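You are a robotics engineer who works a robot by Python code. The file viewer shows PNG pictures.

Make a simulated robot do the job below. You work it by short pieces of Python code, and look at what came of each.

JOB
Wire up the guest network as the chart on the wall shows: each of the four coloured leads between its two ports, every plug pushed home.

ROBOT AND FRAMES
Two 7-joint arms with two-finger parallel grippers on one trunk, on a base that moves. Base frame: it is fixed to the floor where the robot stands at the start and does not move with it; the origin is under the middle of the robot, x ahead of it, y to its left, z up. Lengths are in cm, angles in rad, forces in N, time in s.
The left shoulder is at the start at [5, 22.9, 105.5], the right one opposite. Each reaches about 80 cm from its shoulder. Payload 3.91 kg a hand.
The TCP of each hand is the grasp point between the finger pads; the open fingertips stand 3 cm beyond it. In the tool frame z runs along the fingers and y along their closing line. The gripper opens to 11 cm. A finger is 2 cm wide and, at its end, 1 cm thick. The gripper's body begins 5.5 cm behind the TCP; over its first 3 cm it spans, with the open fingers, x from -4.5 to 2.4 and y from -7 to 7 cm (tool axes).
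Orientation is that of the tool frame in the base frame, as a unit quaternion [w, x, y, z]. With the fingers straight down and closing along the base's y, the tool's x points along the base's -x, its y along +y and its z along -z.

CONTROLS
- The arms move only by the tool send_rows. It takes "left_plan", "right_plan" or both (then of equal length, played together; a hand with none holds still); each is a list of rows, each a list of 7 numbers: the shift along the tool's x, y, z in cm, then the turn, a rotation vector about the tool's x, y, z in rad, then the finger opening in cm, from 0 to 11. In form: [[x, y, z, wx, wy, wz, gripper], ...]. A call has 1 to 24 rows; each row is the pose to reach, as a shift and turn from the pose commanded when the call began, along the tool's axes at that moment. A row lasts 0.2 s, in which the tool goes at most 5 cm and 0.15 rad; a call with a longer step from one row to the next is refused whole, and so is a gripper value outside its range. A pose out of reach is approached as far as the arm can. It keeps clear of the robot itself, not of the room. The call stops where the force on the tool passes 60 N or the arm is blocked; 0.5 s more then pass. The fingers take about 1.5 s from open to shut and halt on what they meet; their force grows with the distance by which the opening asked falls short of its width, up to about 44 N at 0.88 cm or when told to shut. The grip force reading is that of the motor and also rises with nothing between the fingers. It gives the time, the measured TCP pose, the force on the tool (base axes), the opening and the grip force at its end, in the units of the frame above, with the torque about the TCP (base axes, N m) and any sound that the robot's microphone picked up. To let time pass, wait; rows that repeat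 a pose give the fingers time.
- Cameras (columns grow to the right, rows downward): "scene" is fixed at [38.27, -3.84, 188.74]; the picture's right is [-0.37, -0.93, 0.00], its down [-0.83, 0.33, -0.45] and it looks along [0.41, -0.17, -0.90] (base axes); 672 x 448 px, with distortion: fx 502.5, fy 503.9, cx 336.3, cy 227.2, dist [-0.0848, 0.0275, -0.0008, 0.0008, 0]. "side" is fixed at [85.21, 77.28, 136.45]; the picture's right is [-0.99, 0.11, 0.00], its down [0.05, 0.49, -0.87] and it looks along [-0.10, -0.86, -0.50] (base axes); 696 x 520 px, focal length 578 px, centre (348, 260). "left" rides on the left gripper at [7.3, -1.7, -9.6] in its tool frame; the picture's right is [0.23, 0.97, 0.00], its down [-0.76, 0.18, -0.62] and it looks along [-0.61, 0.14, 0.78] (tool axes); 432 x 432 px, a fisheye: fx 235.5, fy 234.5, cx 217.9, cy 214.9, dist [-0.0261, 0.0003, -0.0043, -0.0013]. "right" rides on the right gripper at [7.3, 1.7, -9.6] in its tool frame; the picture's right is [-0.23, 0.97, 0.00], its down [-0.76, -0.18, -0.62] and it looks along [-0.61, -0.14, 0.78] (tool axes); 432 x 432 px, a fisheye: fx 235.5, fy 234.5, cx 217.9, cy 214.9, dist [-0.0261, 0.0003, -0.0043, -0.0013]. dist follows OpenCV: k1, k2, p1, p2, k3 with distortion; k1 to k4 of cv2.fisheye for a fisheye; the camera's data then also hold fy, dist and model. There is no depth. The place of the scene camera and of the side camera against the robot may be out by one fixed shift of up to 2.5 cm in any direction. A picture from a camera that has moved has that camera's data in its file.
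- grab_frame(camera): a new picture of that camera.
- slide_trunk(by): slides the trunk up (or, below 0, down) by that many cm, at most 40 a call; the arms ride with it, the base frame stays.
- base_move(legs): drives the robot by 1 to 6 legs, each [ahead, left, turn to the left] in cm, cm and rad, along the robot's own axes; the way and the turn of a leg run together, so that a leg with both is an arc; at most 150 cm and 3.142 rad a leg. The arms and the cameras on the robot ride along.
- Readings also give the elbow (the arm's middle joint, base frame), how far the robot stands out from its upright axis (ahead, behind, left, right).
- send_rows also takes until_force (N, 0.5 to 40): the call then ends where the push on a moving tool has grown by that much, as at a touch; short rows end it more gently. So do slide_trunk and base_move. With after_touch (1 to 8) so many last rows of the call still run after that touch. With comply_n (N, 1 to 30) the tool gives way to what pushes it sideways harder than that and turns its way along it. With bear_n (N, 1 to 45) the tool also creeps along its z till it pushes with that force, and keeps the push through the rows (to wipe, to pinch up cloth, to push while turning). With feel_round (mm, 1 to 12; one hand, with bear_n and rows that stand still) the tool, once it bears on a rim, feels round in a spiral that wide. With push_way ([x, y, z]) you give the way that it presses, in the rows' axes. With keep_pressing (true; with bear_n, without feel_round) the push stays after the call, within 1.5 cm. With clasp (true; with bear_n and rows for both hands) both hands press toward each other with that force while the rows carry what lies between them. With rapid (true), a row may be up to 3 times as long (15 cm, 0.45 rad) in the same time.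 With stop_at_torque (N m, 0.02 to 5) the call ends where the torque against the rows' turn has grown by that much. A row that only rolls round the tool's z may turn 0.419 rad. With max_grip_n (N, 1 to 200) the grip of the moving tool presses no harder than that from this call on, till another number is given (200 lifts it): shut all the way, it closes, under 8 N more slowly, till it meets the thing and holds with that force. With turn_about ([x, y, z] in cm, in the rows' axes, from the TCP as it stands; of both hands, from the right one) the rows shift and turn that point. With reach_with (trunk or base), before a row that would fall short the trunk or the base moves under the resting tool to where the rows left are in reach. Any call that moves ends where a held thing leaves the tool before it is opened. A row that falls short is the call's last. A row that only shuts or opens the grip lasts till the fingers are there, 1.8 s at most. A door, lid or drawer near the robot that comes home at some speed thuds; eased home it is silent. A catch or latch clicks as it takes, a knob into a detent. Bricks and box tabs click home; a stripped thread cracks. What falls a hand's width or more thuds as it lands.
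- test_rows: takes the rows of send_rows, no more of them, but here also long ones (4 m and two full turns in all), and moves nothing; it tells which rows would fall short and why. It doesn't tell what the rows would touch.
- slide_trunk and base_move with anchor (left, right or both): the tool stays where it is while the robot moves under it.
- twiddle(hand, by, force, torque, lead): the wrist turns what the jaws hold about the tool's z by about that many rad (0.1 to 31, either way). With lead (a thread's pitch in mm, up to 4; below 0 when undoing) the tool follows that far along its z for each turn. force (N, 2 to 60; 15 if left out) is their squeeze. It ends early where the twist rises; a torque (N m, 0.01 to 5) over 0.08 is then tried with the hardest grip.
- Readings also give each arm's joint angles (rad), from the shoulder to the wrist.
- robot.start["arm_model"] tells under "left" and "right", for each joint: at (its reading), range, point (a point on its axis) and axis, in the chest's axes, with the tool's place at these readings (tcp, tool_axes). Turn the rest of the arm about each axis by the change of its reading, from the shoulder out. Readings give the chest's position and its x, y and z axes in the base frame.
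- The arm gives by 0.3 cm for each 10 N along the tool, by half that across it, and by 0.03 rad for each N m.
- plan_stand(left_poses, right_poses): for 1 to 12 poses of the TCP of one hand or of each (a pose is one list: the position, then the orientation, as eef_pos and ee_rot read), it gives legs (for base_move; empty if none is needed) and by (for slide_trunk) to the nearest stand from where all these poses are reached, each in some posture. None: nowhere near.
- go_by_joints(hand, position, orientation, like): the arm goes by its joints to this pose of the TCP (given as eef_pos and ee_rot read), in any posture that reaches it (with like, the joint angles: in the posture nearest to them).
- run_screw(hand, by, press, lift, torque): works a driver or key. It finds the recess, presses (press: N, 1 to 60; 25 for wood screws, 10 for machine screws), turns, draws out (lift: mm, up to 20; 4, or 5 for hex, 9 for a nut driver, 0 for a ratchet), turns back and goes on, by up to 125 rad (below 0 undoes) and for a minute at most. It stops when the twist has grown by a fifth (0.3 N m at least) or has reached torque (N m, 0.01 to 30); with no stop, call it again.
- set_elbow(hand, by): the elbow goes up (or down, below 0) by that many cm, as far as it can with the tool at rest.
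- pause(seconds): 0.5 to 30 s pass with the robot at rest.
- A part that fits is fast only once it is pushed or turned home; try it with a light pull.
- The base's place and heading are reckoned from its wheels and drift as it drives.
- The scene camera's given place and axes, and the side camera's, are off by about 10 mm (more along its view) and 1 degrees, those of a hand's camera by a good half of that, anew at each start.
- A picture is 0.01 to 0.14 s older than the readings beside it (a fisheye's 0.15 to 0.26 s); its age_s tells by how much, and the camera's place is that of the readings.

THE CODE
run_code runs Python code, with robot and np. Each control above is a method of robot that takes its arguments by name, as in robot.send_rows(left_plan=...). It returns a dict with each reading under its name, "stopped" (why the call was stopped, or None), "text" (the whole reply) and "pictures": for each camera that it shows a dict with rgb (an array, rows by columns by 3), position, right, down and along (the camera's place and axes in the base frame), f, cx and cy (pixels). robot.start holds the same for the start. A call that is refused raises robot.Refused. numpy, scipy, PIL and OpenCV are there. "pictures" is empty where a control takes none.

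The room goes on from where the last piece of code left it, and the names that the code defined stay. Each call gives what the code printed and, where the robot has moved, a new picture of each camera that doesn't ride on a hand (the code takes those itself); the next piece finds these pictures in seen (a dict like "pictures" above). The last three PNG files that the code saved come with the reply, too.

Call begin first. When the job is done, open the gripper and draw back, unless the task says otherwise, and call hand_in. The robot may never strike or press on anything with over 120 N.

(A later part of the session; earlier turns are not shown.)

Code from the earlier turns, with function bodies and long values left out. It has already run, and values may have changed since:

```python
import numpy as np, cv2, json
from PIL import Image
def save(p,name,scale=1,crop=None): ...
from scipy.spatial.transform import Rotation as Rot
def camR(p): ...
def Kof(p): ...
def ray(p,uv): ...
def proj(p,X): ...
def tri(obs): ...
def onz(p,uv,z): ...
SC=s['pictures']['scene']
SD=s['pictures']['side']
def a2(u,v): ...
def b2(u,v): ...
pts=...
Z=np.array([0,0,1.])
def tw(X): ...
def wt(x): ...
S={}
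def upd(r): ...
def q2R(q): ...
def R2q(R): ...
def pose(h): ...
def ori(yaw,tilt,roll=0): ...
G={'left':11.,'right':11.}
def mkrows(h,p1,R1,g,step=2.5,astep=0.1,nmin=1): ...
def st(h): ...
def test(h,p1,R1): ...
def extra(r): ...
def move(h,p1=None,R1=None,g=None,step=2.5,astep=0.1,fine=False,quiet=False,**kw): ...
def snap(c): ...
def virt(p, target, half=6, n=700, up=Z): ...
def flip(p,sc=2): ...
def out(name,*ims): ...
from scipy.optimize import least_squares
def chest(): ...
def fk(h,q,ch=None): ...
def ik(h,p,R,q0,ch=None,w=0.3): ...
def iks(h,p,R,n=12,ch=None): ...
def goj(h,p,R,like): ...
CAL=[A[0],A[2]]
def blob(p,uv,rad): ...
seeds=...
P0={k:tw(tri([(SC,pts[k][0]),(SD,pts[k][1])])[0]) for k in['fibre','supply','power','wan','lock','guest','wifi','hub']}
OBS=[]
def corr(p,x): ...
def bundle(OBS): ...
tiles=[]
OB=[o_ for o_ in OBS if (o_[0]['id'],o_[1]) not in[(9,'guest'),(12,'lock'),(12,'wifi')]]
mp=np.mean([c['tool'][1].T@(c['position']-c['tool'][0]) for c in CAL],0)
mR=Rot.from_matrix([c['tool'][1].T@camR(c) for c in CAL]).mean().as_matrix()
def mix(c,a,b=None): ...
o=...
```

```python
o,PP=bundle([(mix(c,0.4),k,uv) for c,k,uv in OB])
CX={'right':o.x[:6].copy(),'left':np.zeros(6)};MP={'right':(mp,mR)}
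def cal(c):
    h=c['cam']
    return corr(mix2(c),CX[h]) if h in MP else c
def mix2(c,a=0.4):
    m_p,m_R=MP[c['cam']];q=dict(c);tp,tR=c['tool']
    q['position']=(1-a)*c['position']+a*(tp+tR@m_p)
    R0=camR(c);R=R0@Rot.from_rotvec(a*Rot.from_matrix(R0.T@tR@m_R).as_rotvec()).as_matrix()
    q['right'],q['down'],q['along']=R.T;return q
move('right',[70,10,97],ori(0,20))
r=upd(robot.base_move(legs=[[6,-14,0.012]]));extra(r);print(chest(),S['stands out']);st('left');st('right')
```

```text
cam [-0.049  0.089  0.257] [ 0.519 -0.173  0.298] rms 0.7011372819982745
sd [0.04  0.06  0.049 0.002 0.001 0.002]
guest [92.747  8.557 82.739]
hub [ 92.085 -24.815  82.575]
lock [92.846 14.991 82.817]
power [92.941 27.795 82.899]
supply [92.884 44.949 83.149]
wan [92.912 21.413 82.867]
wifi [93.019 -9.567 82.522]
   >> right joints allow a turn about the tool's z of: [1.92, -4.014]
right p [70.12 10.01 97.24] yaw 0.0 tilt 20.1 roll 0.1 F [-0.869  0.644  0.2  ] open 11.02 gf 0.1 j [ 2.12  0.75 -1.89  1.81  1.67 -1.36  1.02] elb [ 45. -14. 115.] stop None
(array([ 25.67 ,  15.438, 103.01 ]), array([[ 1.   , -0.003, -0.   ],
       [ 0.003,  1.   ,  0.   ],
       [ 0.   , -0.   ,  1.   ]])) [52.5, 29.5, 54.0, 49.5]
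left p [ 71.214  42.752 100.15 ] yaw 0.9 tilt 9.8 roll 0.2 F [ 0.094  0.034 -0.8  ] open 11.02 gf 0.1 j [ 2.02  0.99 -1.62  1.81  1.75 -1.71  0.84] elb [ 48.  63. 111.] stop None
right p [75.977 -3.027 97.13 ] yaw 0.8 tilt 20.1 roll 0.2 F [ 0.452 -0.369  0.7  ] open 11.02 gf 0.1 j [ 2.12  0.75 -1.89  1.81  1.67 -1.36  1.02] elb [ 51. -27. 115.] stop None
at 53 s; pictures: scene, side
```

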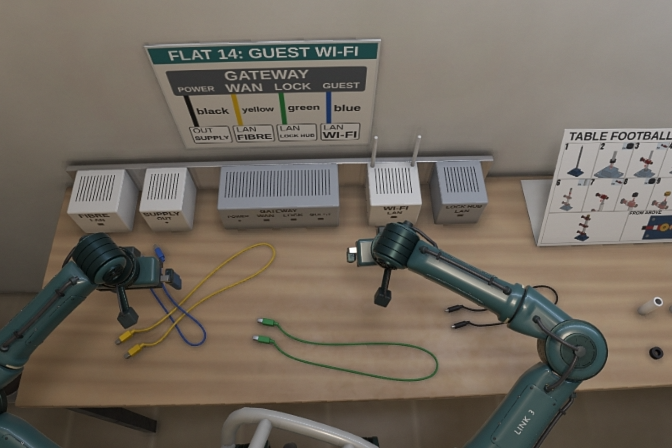

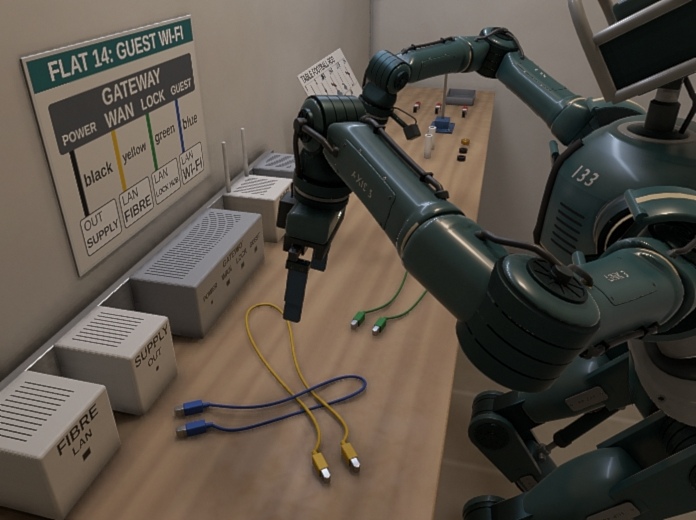

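```python
def rel(h,d=(0,0,0),w=(0,0,0),g=None,n=None,step=1.5,quiet=False,**kw):
    p0,R0=pose(h)
    if g is not None:G[h]=g
    dd=R0.T@np.array(d,float);ww=R0.T@np.radians(np.array(w,float))
    n=n or max(1,int(np.ceil(np.linalg.norm(dd)/step)),int(np.ceil(np.linalg.norm(ww)/0.08)))
    rows=[[*map(float,dd*(i+1)/n),*map(float,ww*(i+1)/n),float(G[h])] for i in range(n)]
    r=upd(robot.send_rows(**{h+'_plan':rows},**kw));extra(r)
    if not quiet:st(h)
    return r
def extra(r):
    for ln in r['text'].split('\n'):
        if not any(ln.startswith(x) for x in('clock','left_','right_','trunk travel','robot x','stands out','chest ','left joints allow','right joints allow')): print('   >>',ln)
def still(h,t=0.5):
    upd(robot.pause(seconds=t));return snap(h)
CAL2=[]
for p,R in [([84,-23,85],ori(0,30)),([84,-22,86],ori(-30,30)),([83,-17,87],ori(25,30)),([85,-8,85],ori(0,30)),([82,-1,87],ori(-20,25)),([84,11,85],ori(0,30))]:
    move('right',p,R); CAL2.append(still('right'))
Image.fromarray(np.vstack([np.hstack([flip(c,1) for c in CAL2[:3]]),np.hstack([flip(c,1) for c in CAL2[3:]])])).save('a.png')
move('right',[78,5,84],ori(0,20),g=3.5)
r=rel('right',[0,0,-4],n=16,until_force=3)
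r=upd(robot.pause(seconds=0.5));st('right')
```

```text
right p [ 84.235 -22.799  84.95 ] yaw -0.0 tilt 30.1 roll -0.0 F [ 0.282  0.102 -0.3  ] open 11.02 gf 0.1 j [ 1.84  1.06 -2.    1.54  1.44 -0.92  0.56] elb [ 47. -34. 107.] stop None
right p [ 83.83  -22.084  86.19 ] yaw -29.9 tilt 29.8 roll 0.1 F [-0.248 -0.196 -0.2  ] open 11.02 gf 0.0 j [ 1.9   0.94 -2.05  1.57  1.27 -1.15  1.24] elb [ 50. -31. 108.] stop None
right p [ 83.018 -16.903  86.8  ] yaw 24.6 tilt 30.3 roll -0.0 F [ 0.222 -0.026  1.   ] open 11.02 gf 0.2 j [ 1.86  1.06 -1.96  1.59  1.66 -0.91  0.09] elb [ 47. -34. 107.] stop None
right p [84.851 -8.348 85.08 ] yaw 0.0 tilt 29.8 roll -0.3 F [-0.565 -0.203  0.9  ] open 11.02 gf 0.1 j [ 1.84  0.77 -2.01  1.63  1.31 -0.98  0.98] elb [ 54. -28. 109.] stop None
right p [82.069 -0.996 87.08 ] yaw -20.1 tilt 24.8 roll -0.1 F [ 0.478 -0.147 -0.1  ] open 11.02 gf 0.1 j [ 1.9   0.54 -1.98  1.63  1.4  -1.26  1.48] elb [ 57. -22. 111.] stop None
right p [84.092 11.315 84.66 ] yaw -0.3 tilt 29.9 roll -0.1 F [-1.024  0.482  0.1  ] open 11.02 gf 0.1 j [ 1.81  0.27 -1.96  1.48  1.31 -1.1   1.33] elb [ 61. -14. 109.] stop None
right p [78.057  4.841 84.09 ] yaw 0.3 tilt 20.2 roll -0.0 F [0.659 0.237 0.3  ] open 3.51 gf 0.0 j [ 1.84  0.51 -1.96  1.74  1.42 -1.16  1.27] elb [ 58. -21. 110.] stop None
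   >> stopped in row 14 (right hand): the force on the tool changed by as much as was asked; the commanded pose now lies on the row's line, as far along as the tool got
right p [77.971  4.991 81.37 ] yaw 0.2 tilt 20.2 roll -0.0 F [-0.731 -1.219  0.5  ] open 3.52 gf 0.2 j [ 1.79  0.5  -1.98  1.72  1.36 -1.13  1.3 ] elb [ 59. -20. 109.] stop stopped in row 14 (right hand): the force on the tool changed by as much as was asked; the commanded pose now lies on the row's line, as far along as the tool got
right p [77.971  4.991 81.37 ] yaw 0.2 tilt 20.2 roll -0.0 F [-0.934 -0.655  0.1  ] open 3.52 gf 0.1 j [ 1.78  0.5  -1.98  1.72  1.36 -1.13  1.3 ] elb [ 59. -20. 109.] stop None
at 73 s; pictures: scene, side, a.png
```

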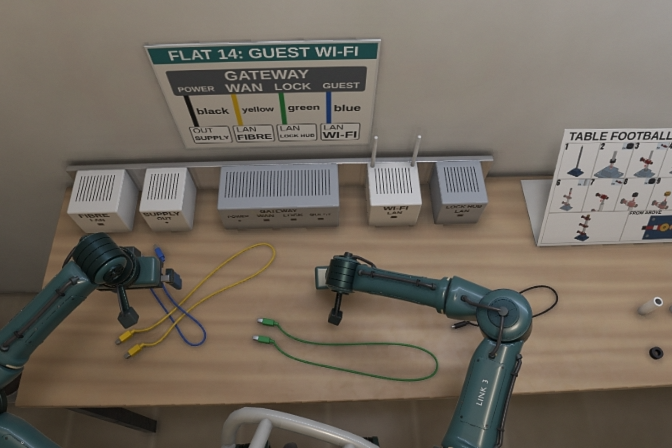

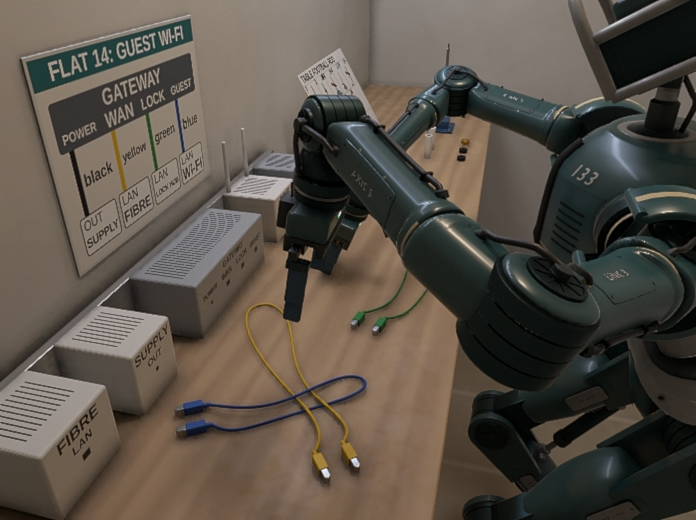

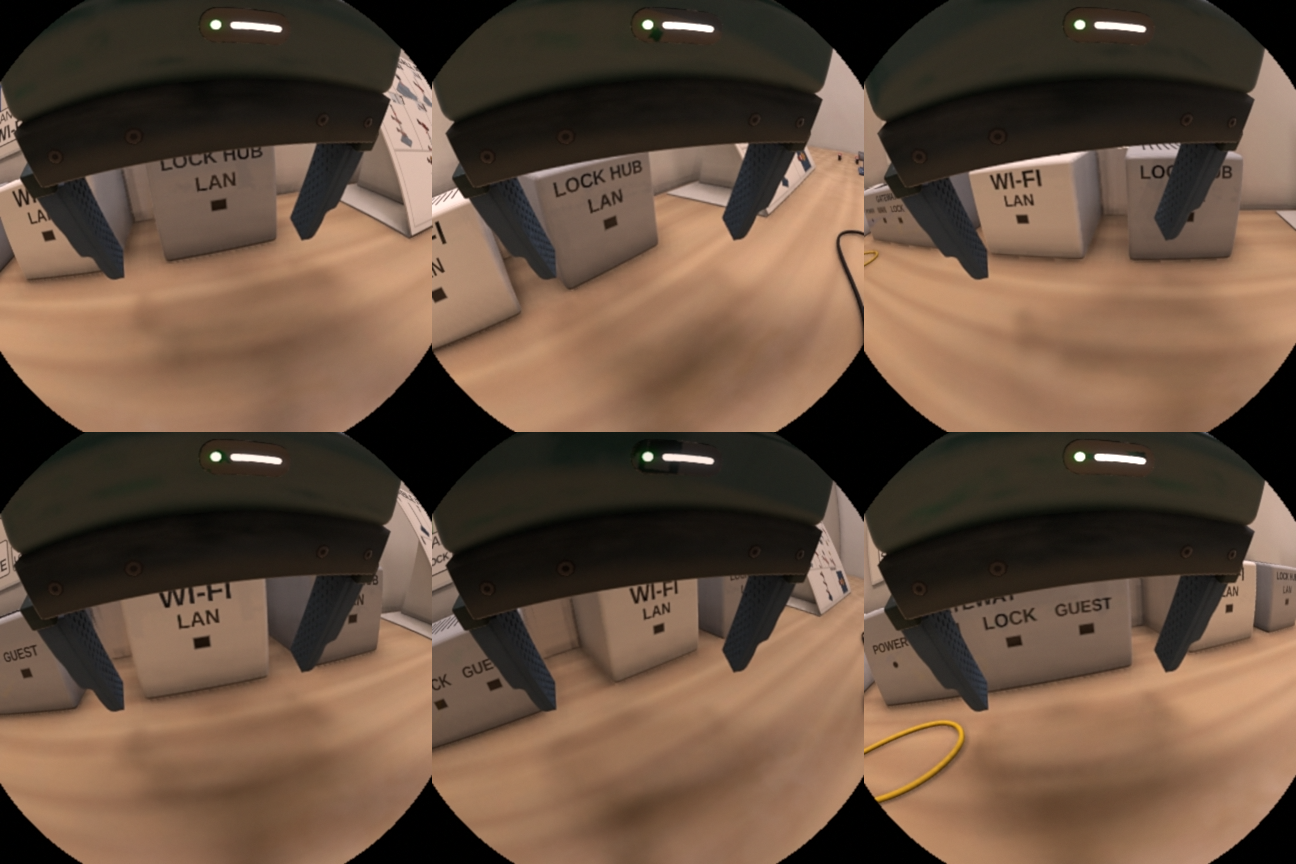

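```python
for i in range(3):
    rel('right',[0,0,-0.1],quiet=True);upd(robot.pause(seconds=0.6));print(pose('right')[0],tw(S['right_force']))
rel('right',[0,0,4])
seeds2=[{'hub':(219,205),'wifi':(49,236)},{'hub':(179,223)},{'wifi':(158,219)},{'guest':(27,241),'wifi':(202,210),'hub':(352,187)},{'guest':(62,252),'wifi':(226,197)},{'power':(32,232),'lock':(150,209),'guest':(223,197),'wifi':(365,176),'hub':(423,170)}]
OB2=[]
for c,sd in zip(CAL2,seeds2):
    for k,(x,y) in sd.items():
        D=np.linalg.norm(PP[k]-c['position']);rad=235/D*(0.45 if k in('power','supply') else 0.85)+1.2
        OB2.append((c,k,blob(c,(431-x,431-y),rad)))
names=['supply','power','wan','lock','guest','wifi','hub']
def res(x):
    P=x[9:].reshape(-1,3);R=Rot.from_rotvec([0,0,x[8]]).as_matrix();c0=np.array([93,10,0])
    P1=(P-c0)@R.T+c0+[x[6],x[7],0]
    e=[proj(corr(mix2(c),x[:6]),P1[names.index(k)])-uv for c,k,uv in OB]+[proj(corr(mix2(c),x[:6]),P[names.index(k)])-uv for c,k,uv in OB2]
    return np.r_[np.concatenate(e),x[:3]*0.3,x[3:6]*15]
o=least_squares(res,np.r_[CX['right'],0,0,0,np.concatenate([PP[k] for k in names])],loss='soft_l1',f_scale=1)
print(o.x[:3],np.degrees(o.x[3:6]),o.x[6:9],np.sqrt(np.mean(o.fun[:-6]**2)));print(o.x[9:].reshape(-1,3))
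print(o.fun[2*len(OB):-6].reshape(-1,2).T)
```

```text
[77.981  4.994 81.37 ] [-1.182 -0.85   2.4  ]
[77.981  4.994 81.37 ] [-0.106 -0.888  2.3  ]
[77.981  4.994 81.37 ] [ 0.579 -0.429  4.7  ]
right p [78.07   4.952 85.02 ] yaw 0.2 tilt 20.1 roll -0.2 F [0.813 0.399 0.3  ] open 3.52 gf 0.2 j [ 1.84  0.51 -1.93  1.73  1.43 -1.19  1.25] elb [ 58. -21. 110.] stop None
[0.016 0.013 0.318] [ 0.357 -0.357  0.065] [ 0.112 -0.147  0.003] 0.8867529656778247
[[ 92.938  45.049  82.979]
 [ 92.902  27.915  82.859]
 [ 92.859  21.536  82.839]
 [ 92.789  15.118  82.809]
 [ 92.553   8.722  82.813]
 [ 92.195  -8.713  82.829]
 [ 92.008 -24.775  82.785]]
[[ 0.126 -0.989  0.423 -0.243 -0.614  0.82  -4.41  -0.401  0.238 -0.638  0.068  0.442 -0.022  0.212]
 [ 0.313  0.489  0.051 -0.011 -0.284 -0.281 -2.712 -0.463  0.09  -0.482 -0.476 -0.782 -0.258 -0.114]]
at 76 s; pictures: scene, side
```

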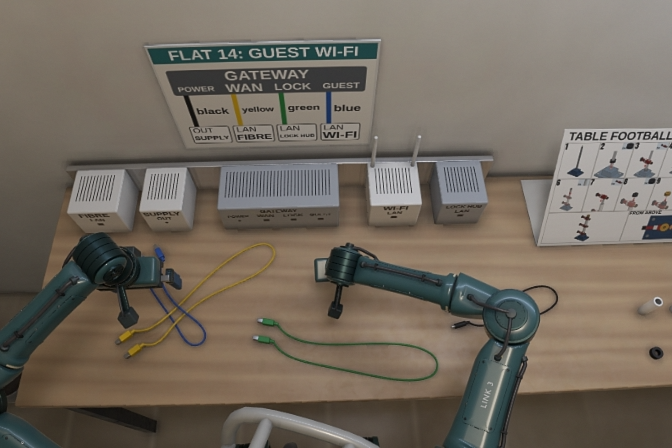

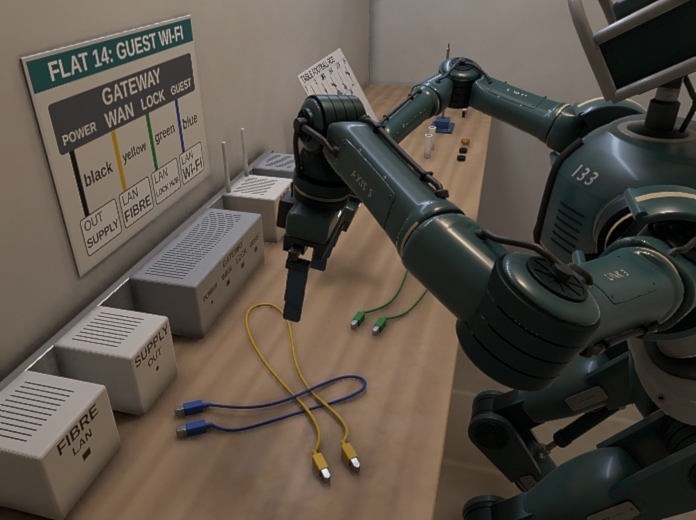

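```python
OB2=[x for i,x in enumerate(OB2) if i!=6]
o=least_squares(res,o.x,loss='soft_l1',f_scale=1)
CX['right']=o.x[:6].copy();PORT={k:o.x[9+3*i:12+3*i].copy() for i,k in enumerate(names)};print(PORT,CX)
ZT=78.25;FY=-0.95
move('right',[71,14,90],ori(50,20))
move('right',[69,17,86],ori(100,20),g=5)
c=cal(still('right'))
def top(p,cen,half=5,z=None,n=800):
    # orthographic map of the plane z; up = +u, left = +v
    z=cen[2] if z is None else z
    yy,xx=np.mgrid[0:n,0:n];sc=2*half/n
    X=np.stack([cen[0]-(yy-n/2)*sc,cen[1]-(xx-n/2)*sc,np.full(xx.shape,z)],-1).reshape(-1,3)
    uv=proj(p,X).reshape(n,n,2).astype(np.float32)
    im=cv2.remap(p['rgb'],uv[...,0],uv[...,1],cv2.INTER_CUBIC)
    stp=1 if half<=8 else 5
    for a in np.arange(np.ceil((cen[0]-half)/stp)*stp,cen[0]+half,stp):
        y=int(round(n/2-(a-cen[0])/sc));cv2.line(im,(0,y),(12,y),(255,255,255));cv2.putText(im,'%g'%a,(14,y+4),0,0.45,(255,255,255))
        for b in np.arange(np.ceil((cen[1]-half)/stp)*stp,cen[1]+half,stp):
            x=int(round(n/2-(b-cen[1])/sc));cv2.circle(im,(x,y),1,(255,255,255),-1);cv2.putText(im,'%g'%b,(x-8,14),0,0.45,(255,255,255))
    return im
out('a.png',flip(c)[:800,:800],top(c,[68,21,ZT+1.2]))
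```

```text
{'supply': array([93.011, 45.028, 82.965]), 'power': array([92.94 , 27.907, 82.853]), 'wan': array([92.879, 21.53 , 82.843]), 'lock': array([92.801, 15.114, 82.813]), 'guest': array([92.563,  8.711, 82.812]), 'wifi': array([92.193, -8.724, 82.836]), 'hub': array([ 91.902, -24.765,  82.802])} {'right': array([ 0.017,  0.027,  0.342,  0.007, -0.006,  0.001]), 'left': array([0., 0., 0., 0., 0., 0.])}
right p [70.957 14.094 89.88 ] yaw 49.6 tilt 20.5 roll -0.1 F [-0.625 -0.331 -0.3  ] open 3.52 gf 0.2 j [ 1.87  0.47 -1.77  1.86  1.63 -1.13  0.53] elb [ 58. -20. 111.] stop None
right p [68.907 17.076 86.03 ] yaw 100.2 tilt 20.1 roll 0.2 F [-0.422 -0.896 -0.2  ] open 5.03 gf 0.1 j [ 1.68  0.4  -1.69  1.69  1.83 -1.18 -0.5 ] elb [ 60. -18. 106.] stop None
at 81 s; pictures: scene, side, a.png
```

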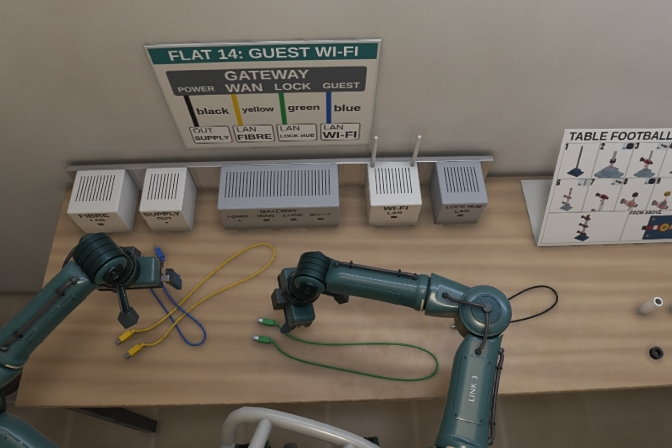

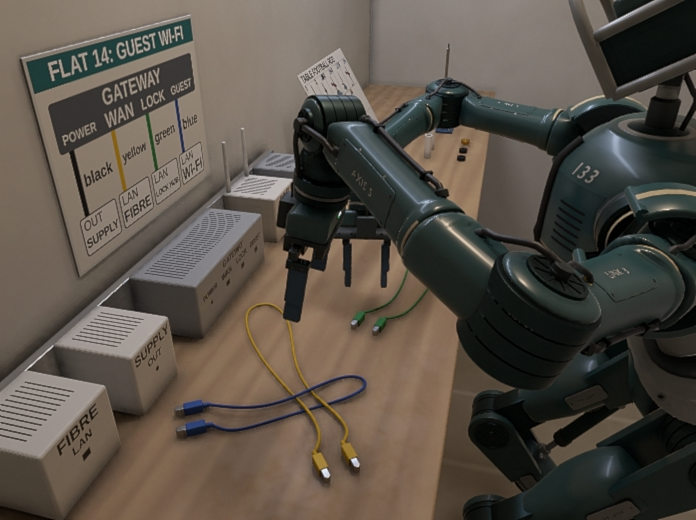

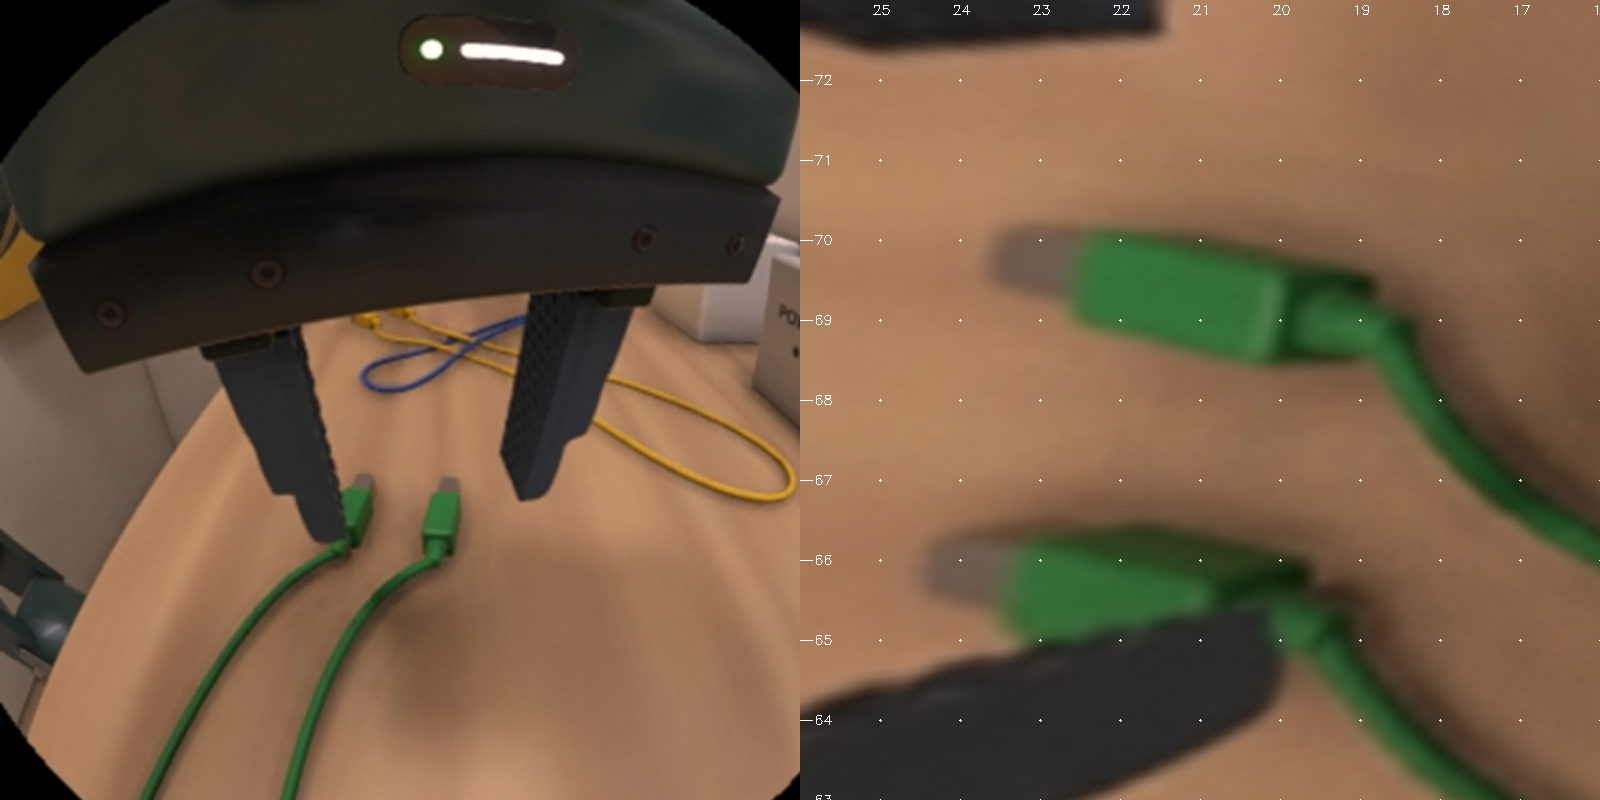

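```python
GV=[c]
move('right',[70.5,27,84],ori(78,0),g=8);GV.append(cal(still('right')))
move('right',[73,20,84],ori(-12,10),g=8);GV.append(cal(still('right')))
VV=[virt(g,[69.4,21.5,78.9],3,600) for g in GV]
out('a.png',*VV)
out('b.png',*[top(g,[69.4,21.5,ZT+1.2],3,n=600) for g in GV])
```

```text
right p [70.586 26.798 84.19 ] yaw 78.1 tilt -0.4 roll -0.0 F [-0.135  0.376 -0.4  ] open 8.04 gf 0.0 j [ 1.74 -0.14 -1.82  1.2   1.83 -1.4  -0.06] elb [ 61.  -1. 108.] stop None
right p [72.923 19.945 84.   ] yaw -12.2 tilt 9.5 roll 0.3 F [-0.497 -0.391  0.9  ] open 8.04 gf 0.1 j [ 1.89  0.03 -1.99  1.46  1.78 -1.22  1.58] elb [ 61.  -6. 113.] stop None
at 88 s; pictures: scene, side, a.png, b.png
```

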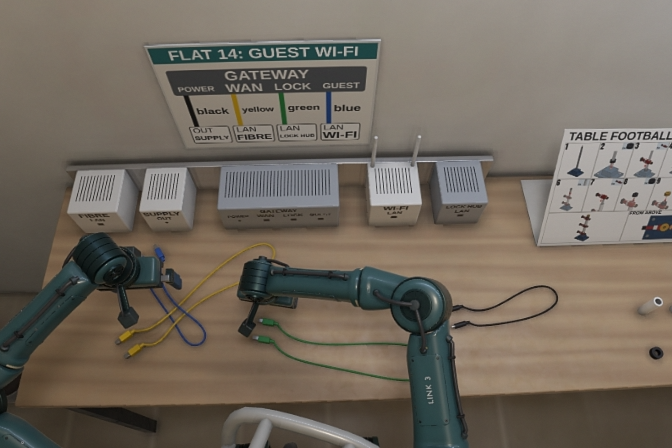

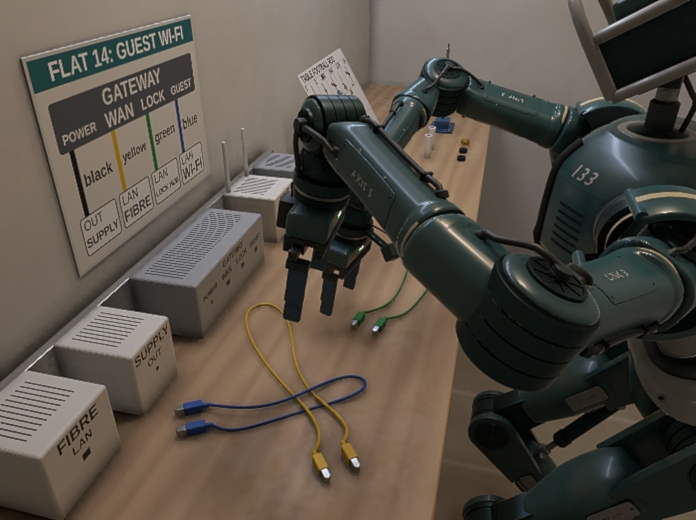

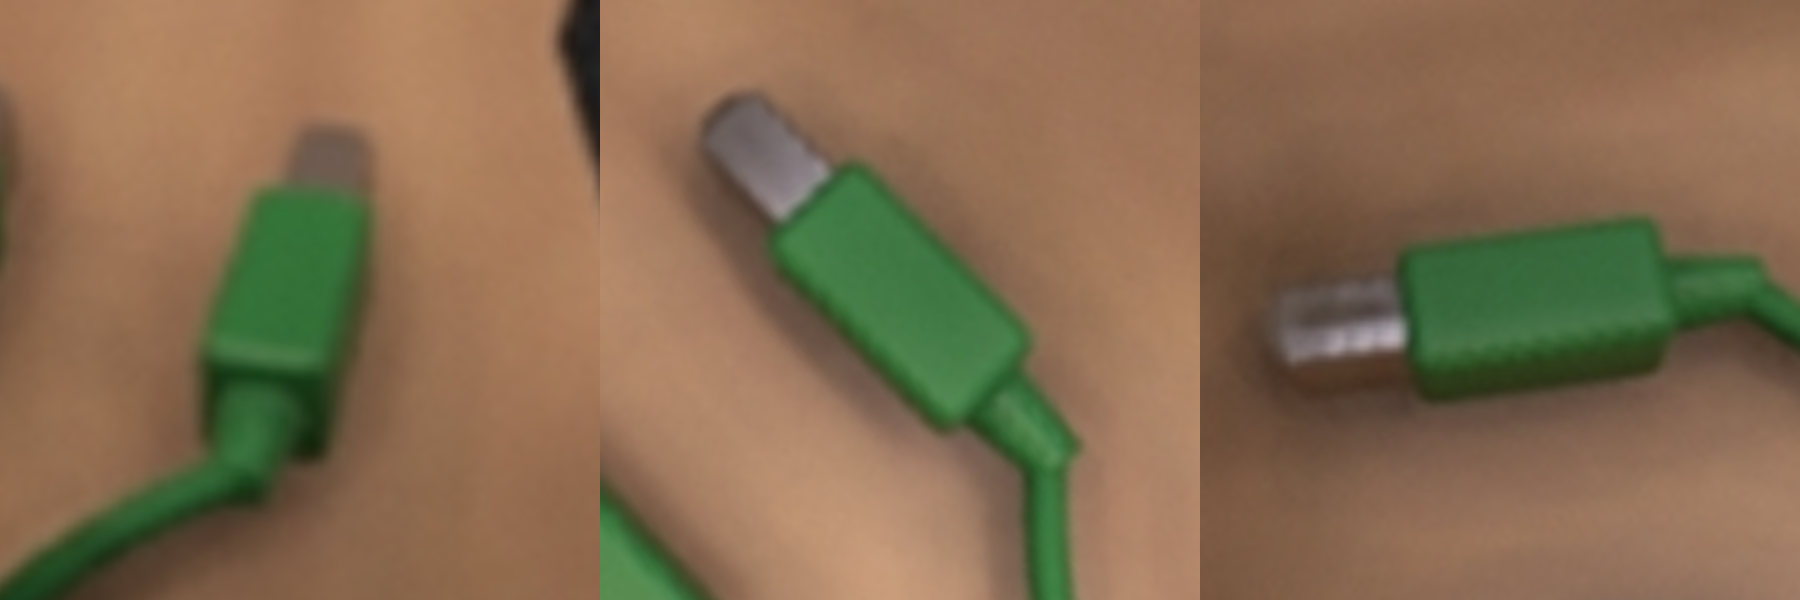

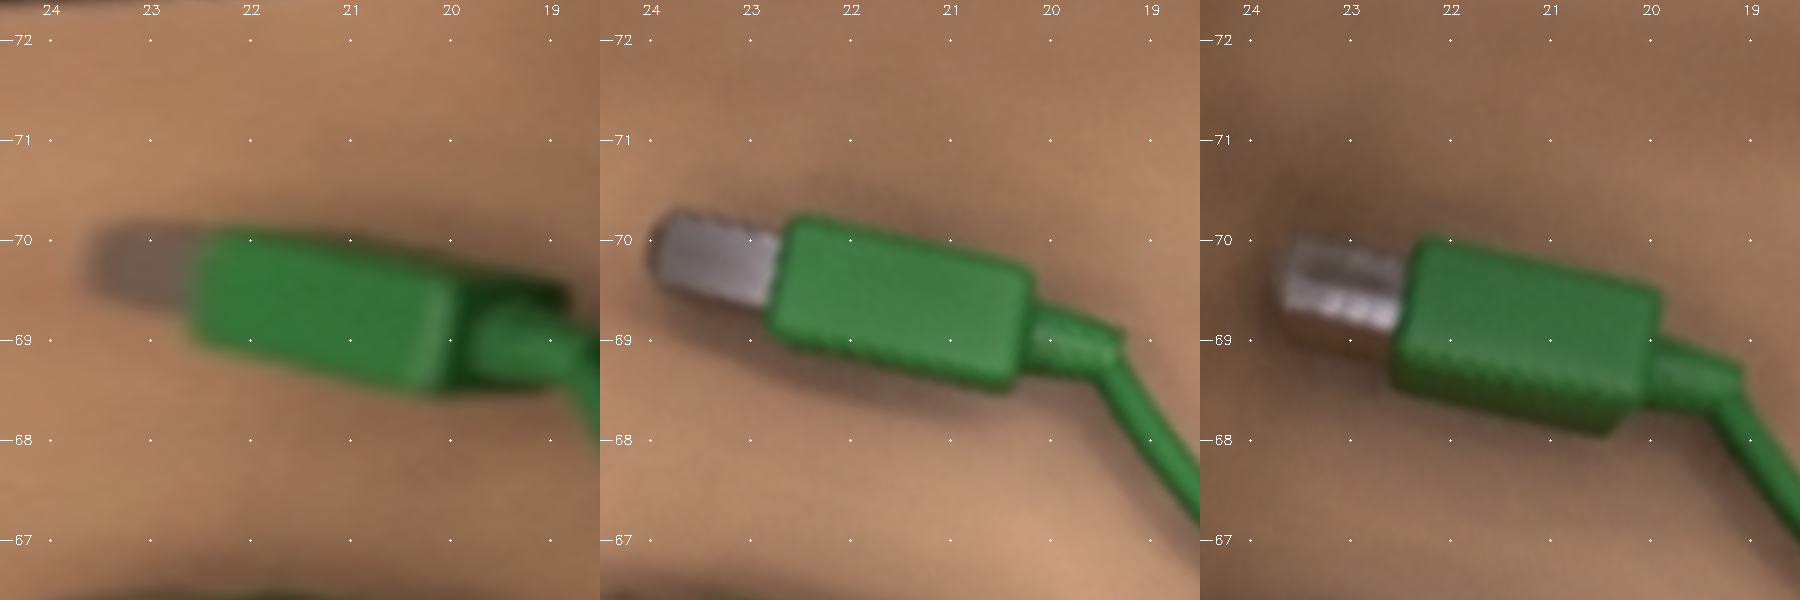

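```python
move('right',[69,18,86],ori(-12,45),g=11)
move('right',[68,20,84],ori(-12,50),g=11);GV.append(cal(still('right')))
def plane(p,cen,a,b,half=3,n=600):
    # map of the plane through cen, a = right, b = up; dots each 0.5 cm
    yy,xx=np.mgrid[0:n,0:n];sc=2*half/n
    X=np.array(cen,float)+((xx-n/2)*sc).reshape(-1,1)*np.array(a)-((yy-n/2)*sc).reshape(-1,1)*np.array(b)
    uv=proj(p,X).reshape(n,n,2).astype(np.float32)
    im=cv2.remap(p['rgb'],uv[...,0],uv[...,1],cv2.INTER_CUBIC)
    for i in np.arange(-int(half),half,0.5):
        for j in np.arange(-int(half),half,0.5):
            cv2.circle(im,(int(round(n/2+i/sc)),int(round(n/2-j/sc))),3 if i==0 and j==0 else 1,(255,255,255),-1)
    return im
def fw(y): return np.array([np.cos(np.radians(y)),np.sin(np.radians(y)),0])
out('a.png',flip(GV[-1]),virt(GV[-1],[67.5,22,79],4,864))
out('b.png',plane(GV[-1],np.array([69.35,21.4,ZT])+0.62*fw(168),-fw(78),Z),plane(GV[-1],np.array([65.5,22.2,ZT])+0.62*fw(168),-fw(78),Z),plane(GV[0],np.array([69.35,21.4,ZT])-1.25*fw(78),fw(-12),Z))
```

```text
right p [69.063 18.121 85.82 ] yaw -11.9 tilt 45.2 roll 0.4 F [ 0.169 -0.47   0.   ] open 10.96 gf 0.2 j [ 2.16 -0.13 -2.16  1.93  1.25 -1.25  2.34] elb [ 57.  -2. 119.] stop None
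right p [68.085 20.128 84.06 ] yaw -12.3 tilt 49.9 roll -0.2 F [ 0.568 -1.284  0.9  ] open 10.96 gf 0.1 j [ 2.03 -0.2  -2.12  1.89  1.15 -1.42  2.39] elb [ 58.   1. 115.] stop None
at 91 s; pictures: scene, side, a.png, b.png
```

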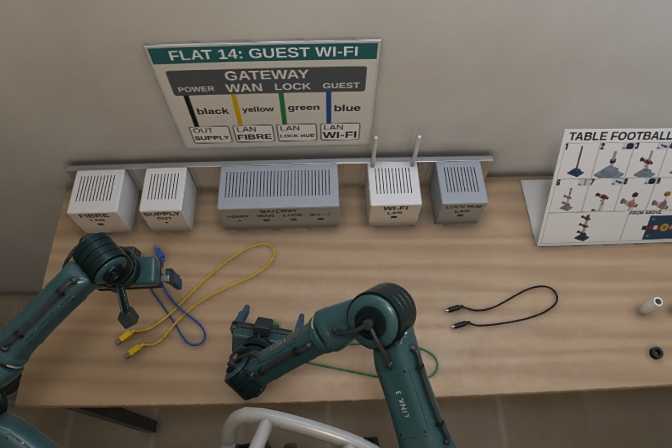

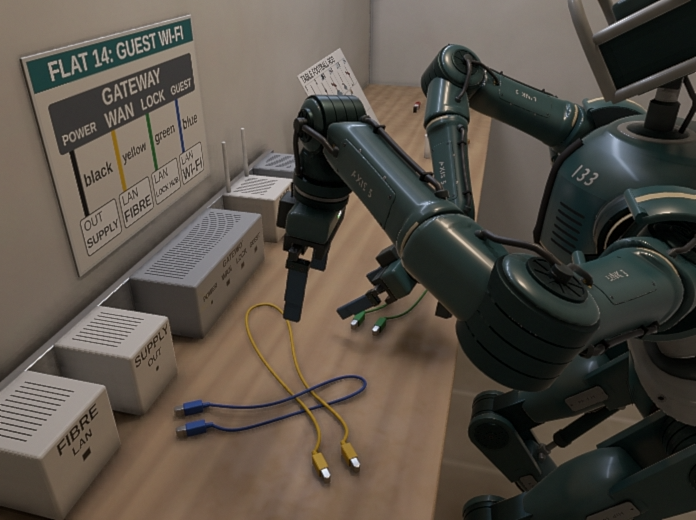

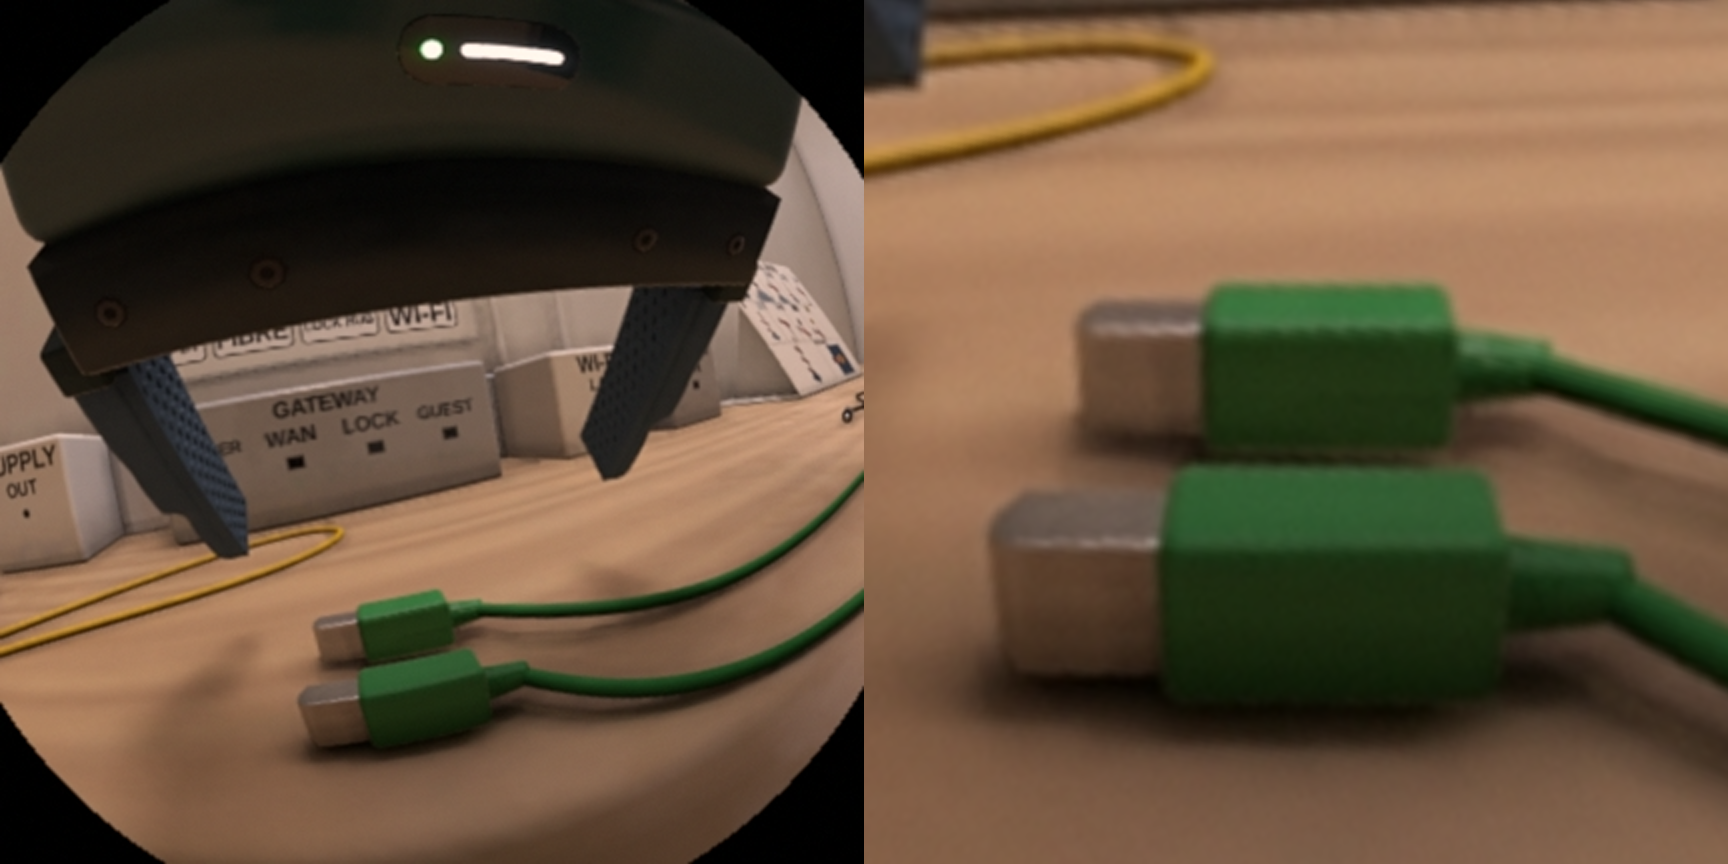

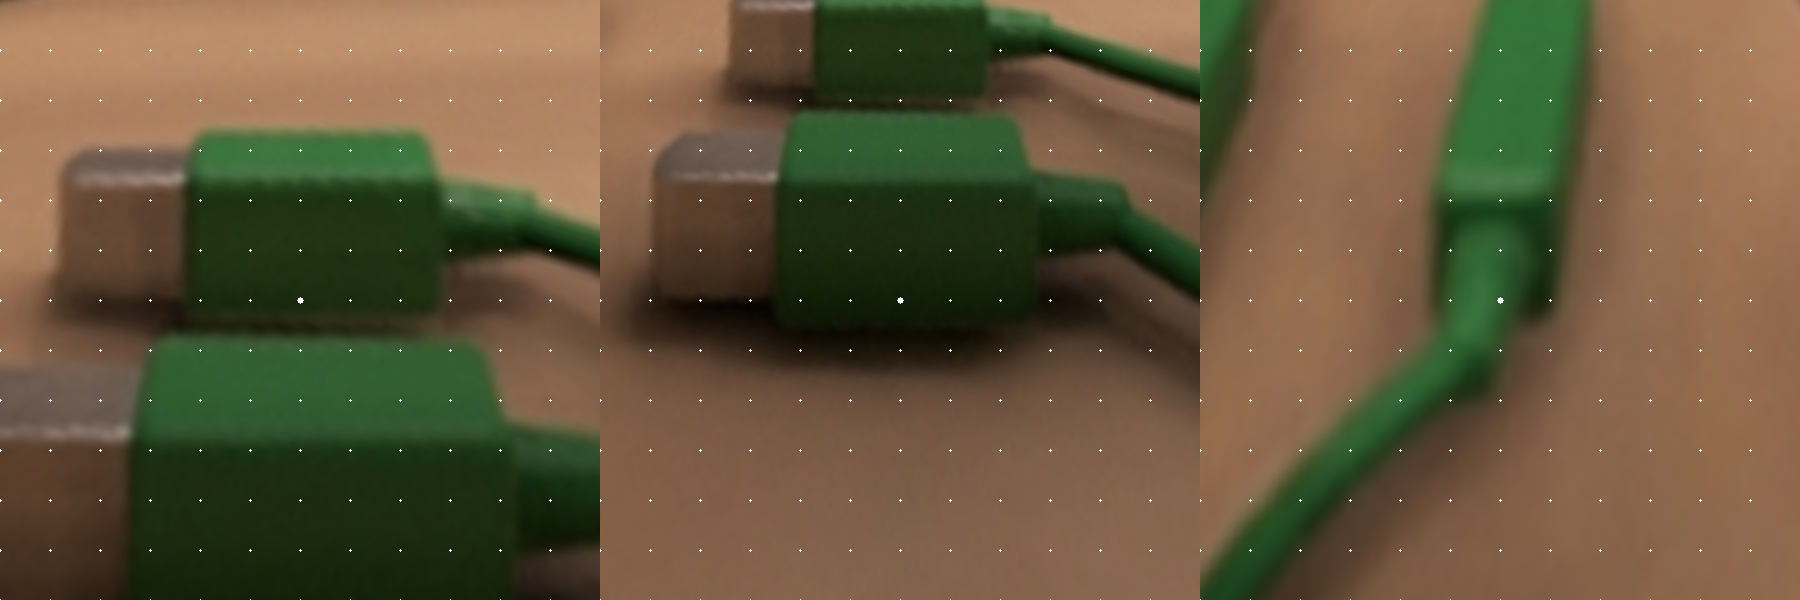

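```python
move('right',[69,15,90],ori(-5,35));move('right',[70,-5,95],ori(0,20))
LV=[]
move('left',[72,52,85],ori(0,5));LV.append(still('left'))
move('left',[82,49,85],ori(0,20));LV.append(still('left'))
move('left',[86,53,86],ori(-20,25));LV.append(still('left'))
move('left',[86,59,85],ori(0,30));LV.append(still('left'))
move('left',[85,47,85],ori(30,30));LV.append(still('left'))
move('left',[84,36,86],ori(0,30,20));LV.append(still('left'))
move('left',[83,30,86],ori(-35,30));LV.append(still('left'))
move('left',[85,25,85],ori(0,35));LV.append(still('left'))
move('left',[82,30,87],ori(15,30,-20));LV.append(still('left'))
Image.fromarray(np.vstack([np.hstack([flip(c,1) for c in LV[1:5]]),np.hstack([flip(c,1) for c in LV[5:9]])])).save('a.png')
out('b.png',top(LV[0],[66,52,79.4],5),top(LV[1],[86,49,79.4],5))
```

```text
right p [68.838 14.905 90.02 ] yaw -4.8 tilt 35.4 roll -0.3 F [ 0.015 -0.632 -0.6  ] open 10.96 gf 0.1 j [ 2.14  0.18 -2.    2.02  1.35 -1.25  1.96] elb [ 57. -11. 119.] stop None
right p [69.999 -5.198 94.97 ] yaw -0.3 tilt 19.8 roll 0.2 F [ 1.201  1.388 -0.6  ] open 10.96 gf 0.0 j [ 2.28  0.88 -2.08  2.08  1.67 -1.27  1.13] elb [ 47. -30. 116.] stop None
left p [72.167 51.862 85.06 ] yaw 0.1 tilt 5.0 roll 0.2 F [-0.196  0.248 -0.1  ] open 11.02 gf 0.0 j [ 1.71  1.18 -1.73  1.76  1.57 -1.46  0.57] elb [ 44.  66. 105.] stop None
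left p [81.828 49.024 84.92 ] yaw -0.2 tilt 19.9 roll -0.7 F [ 0.241  0.512 -0.3  ] open 11.02 gf 0.2 j [ 1.71  1.   -1.76  1.57  1.46 -1.2   0.6 ] elb [ 49.  63. 105.] stop None
left p [86.02  53.177 85.95 ] yaw -19.8 tilt 25.2 roll 0.5 F [-0.294 -0.956  0.2  ] open 11.02 gf 0.0 j [ 1.65  0.99 -1.68  1.31  1.63 -1.1  -0.03] elb [ 49.  63. 104.] stop None
left p [86.036 59.071 85.1  ] yaw 0.1 tilt 29.7 roll 0.1 F [ 0.331 -0.625 -0.2  ] open 11.02 gf 0.0 j [ 1.65  1.07 -1.73  1.34  1.47 -1.    0.31] elb [ 47.  64. 104.] stop None
left p [85.02  46.856 85.02 ] yaw 29.8 tilt 30.2 roll -0.1 F [ 0.188  0.068 -0.5  ] open 11.02 gf 0.1 j [ 1.68  0.83 -1.77  1.56  1.13 -1.3   1.34] elb [ 53.  60. 105.] stop None
left p [83.96  35.795 86.06 ] yaw 0.2 tilt 31.6 roll 20.0 F [ 0.41   0.041 -0.3  ] open 11.02 gf 0.0 j [ 1.77  0.59 -1.88  1.64  1.09 -1.4   1.04] elb [ 57.  54. 107.] stop None
left p [82.921 30.086 85.94 ] yaw -35.3 tilt 29.8 roll -0.3 F [ 0.391 -0.497 -0.3  ] open 11.02 gf 0.1 j [ 1.66  0.73 -1.7   1.63  1.48 -1.    0.32] elb [ 55.  58. 104.] stop None
left p [85.097 25.099 84.94 ] yaw -0.1 tilt 35.0 roll -0.1 F [-0.584 -0.741 -0.1  ] open 11.02 gf 0.0 j [ 1.65  0.47 -1.75  1.59  1.05 -1.18  1.26] elb [ 59.  51. 105.] stop None
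left p [82.068 29.918 87.11 ] yaw 15.1 tilt 31.2 roll -19.8 F [-0.41  -0.041  0.5  ] open 11.02 gf 0.0 j [ 1.65  0.74 -1.66  1.8   1.15 -1.1   1.53] elb [ 55.  58. 104.] stop None
at 113 s; pictures: scene, side, a.png, b.png
```

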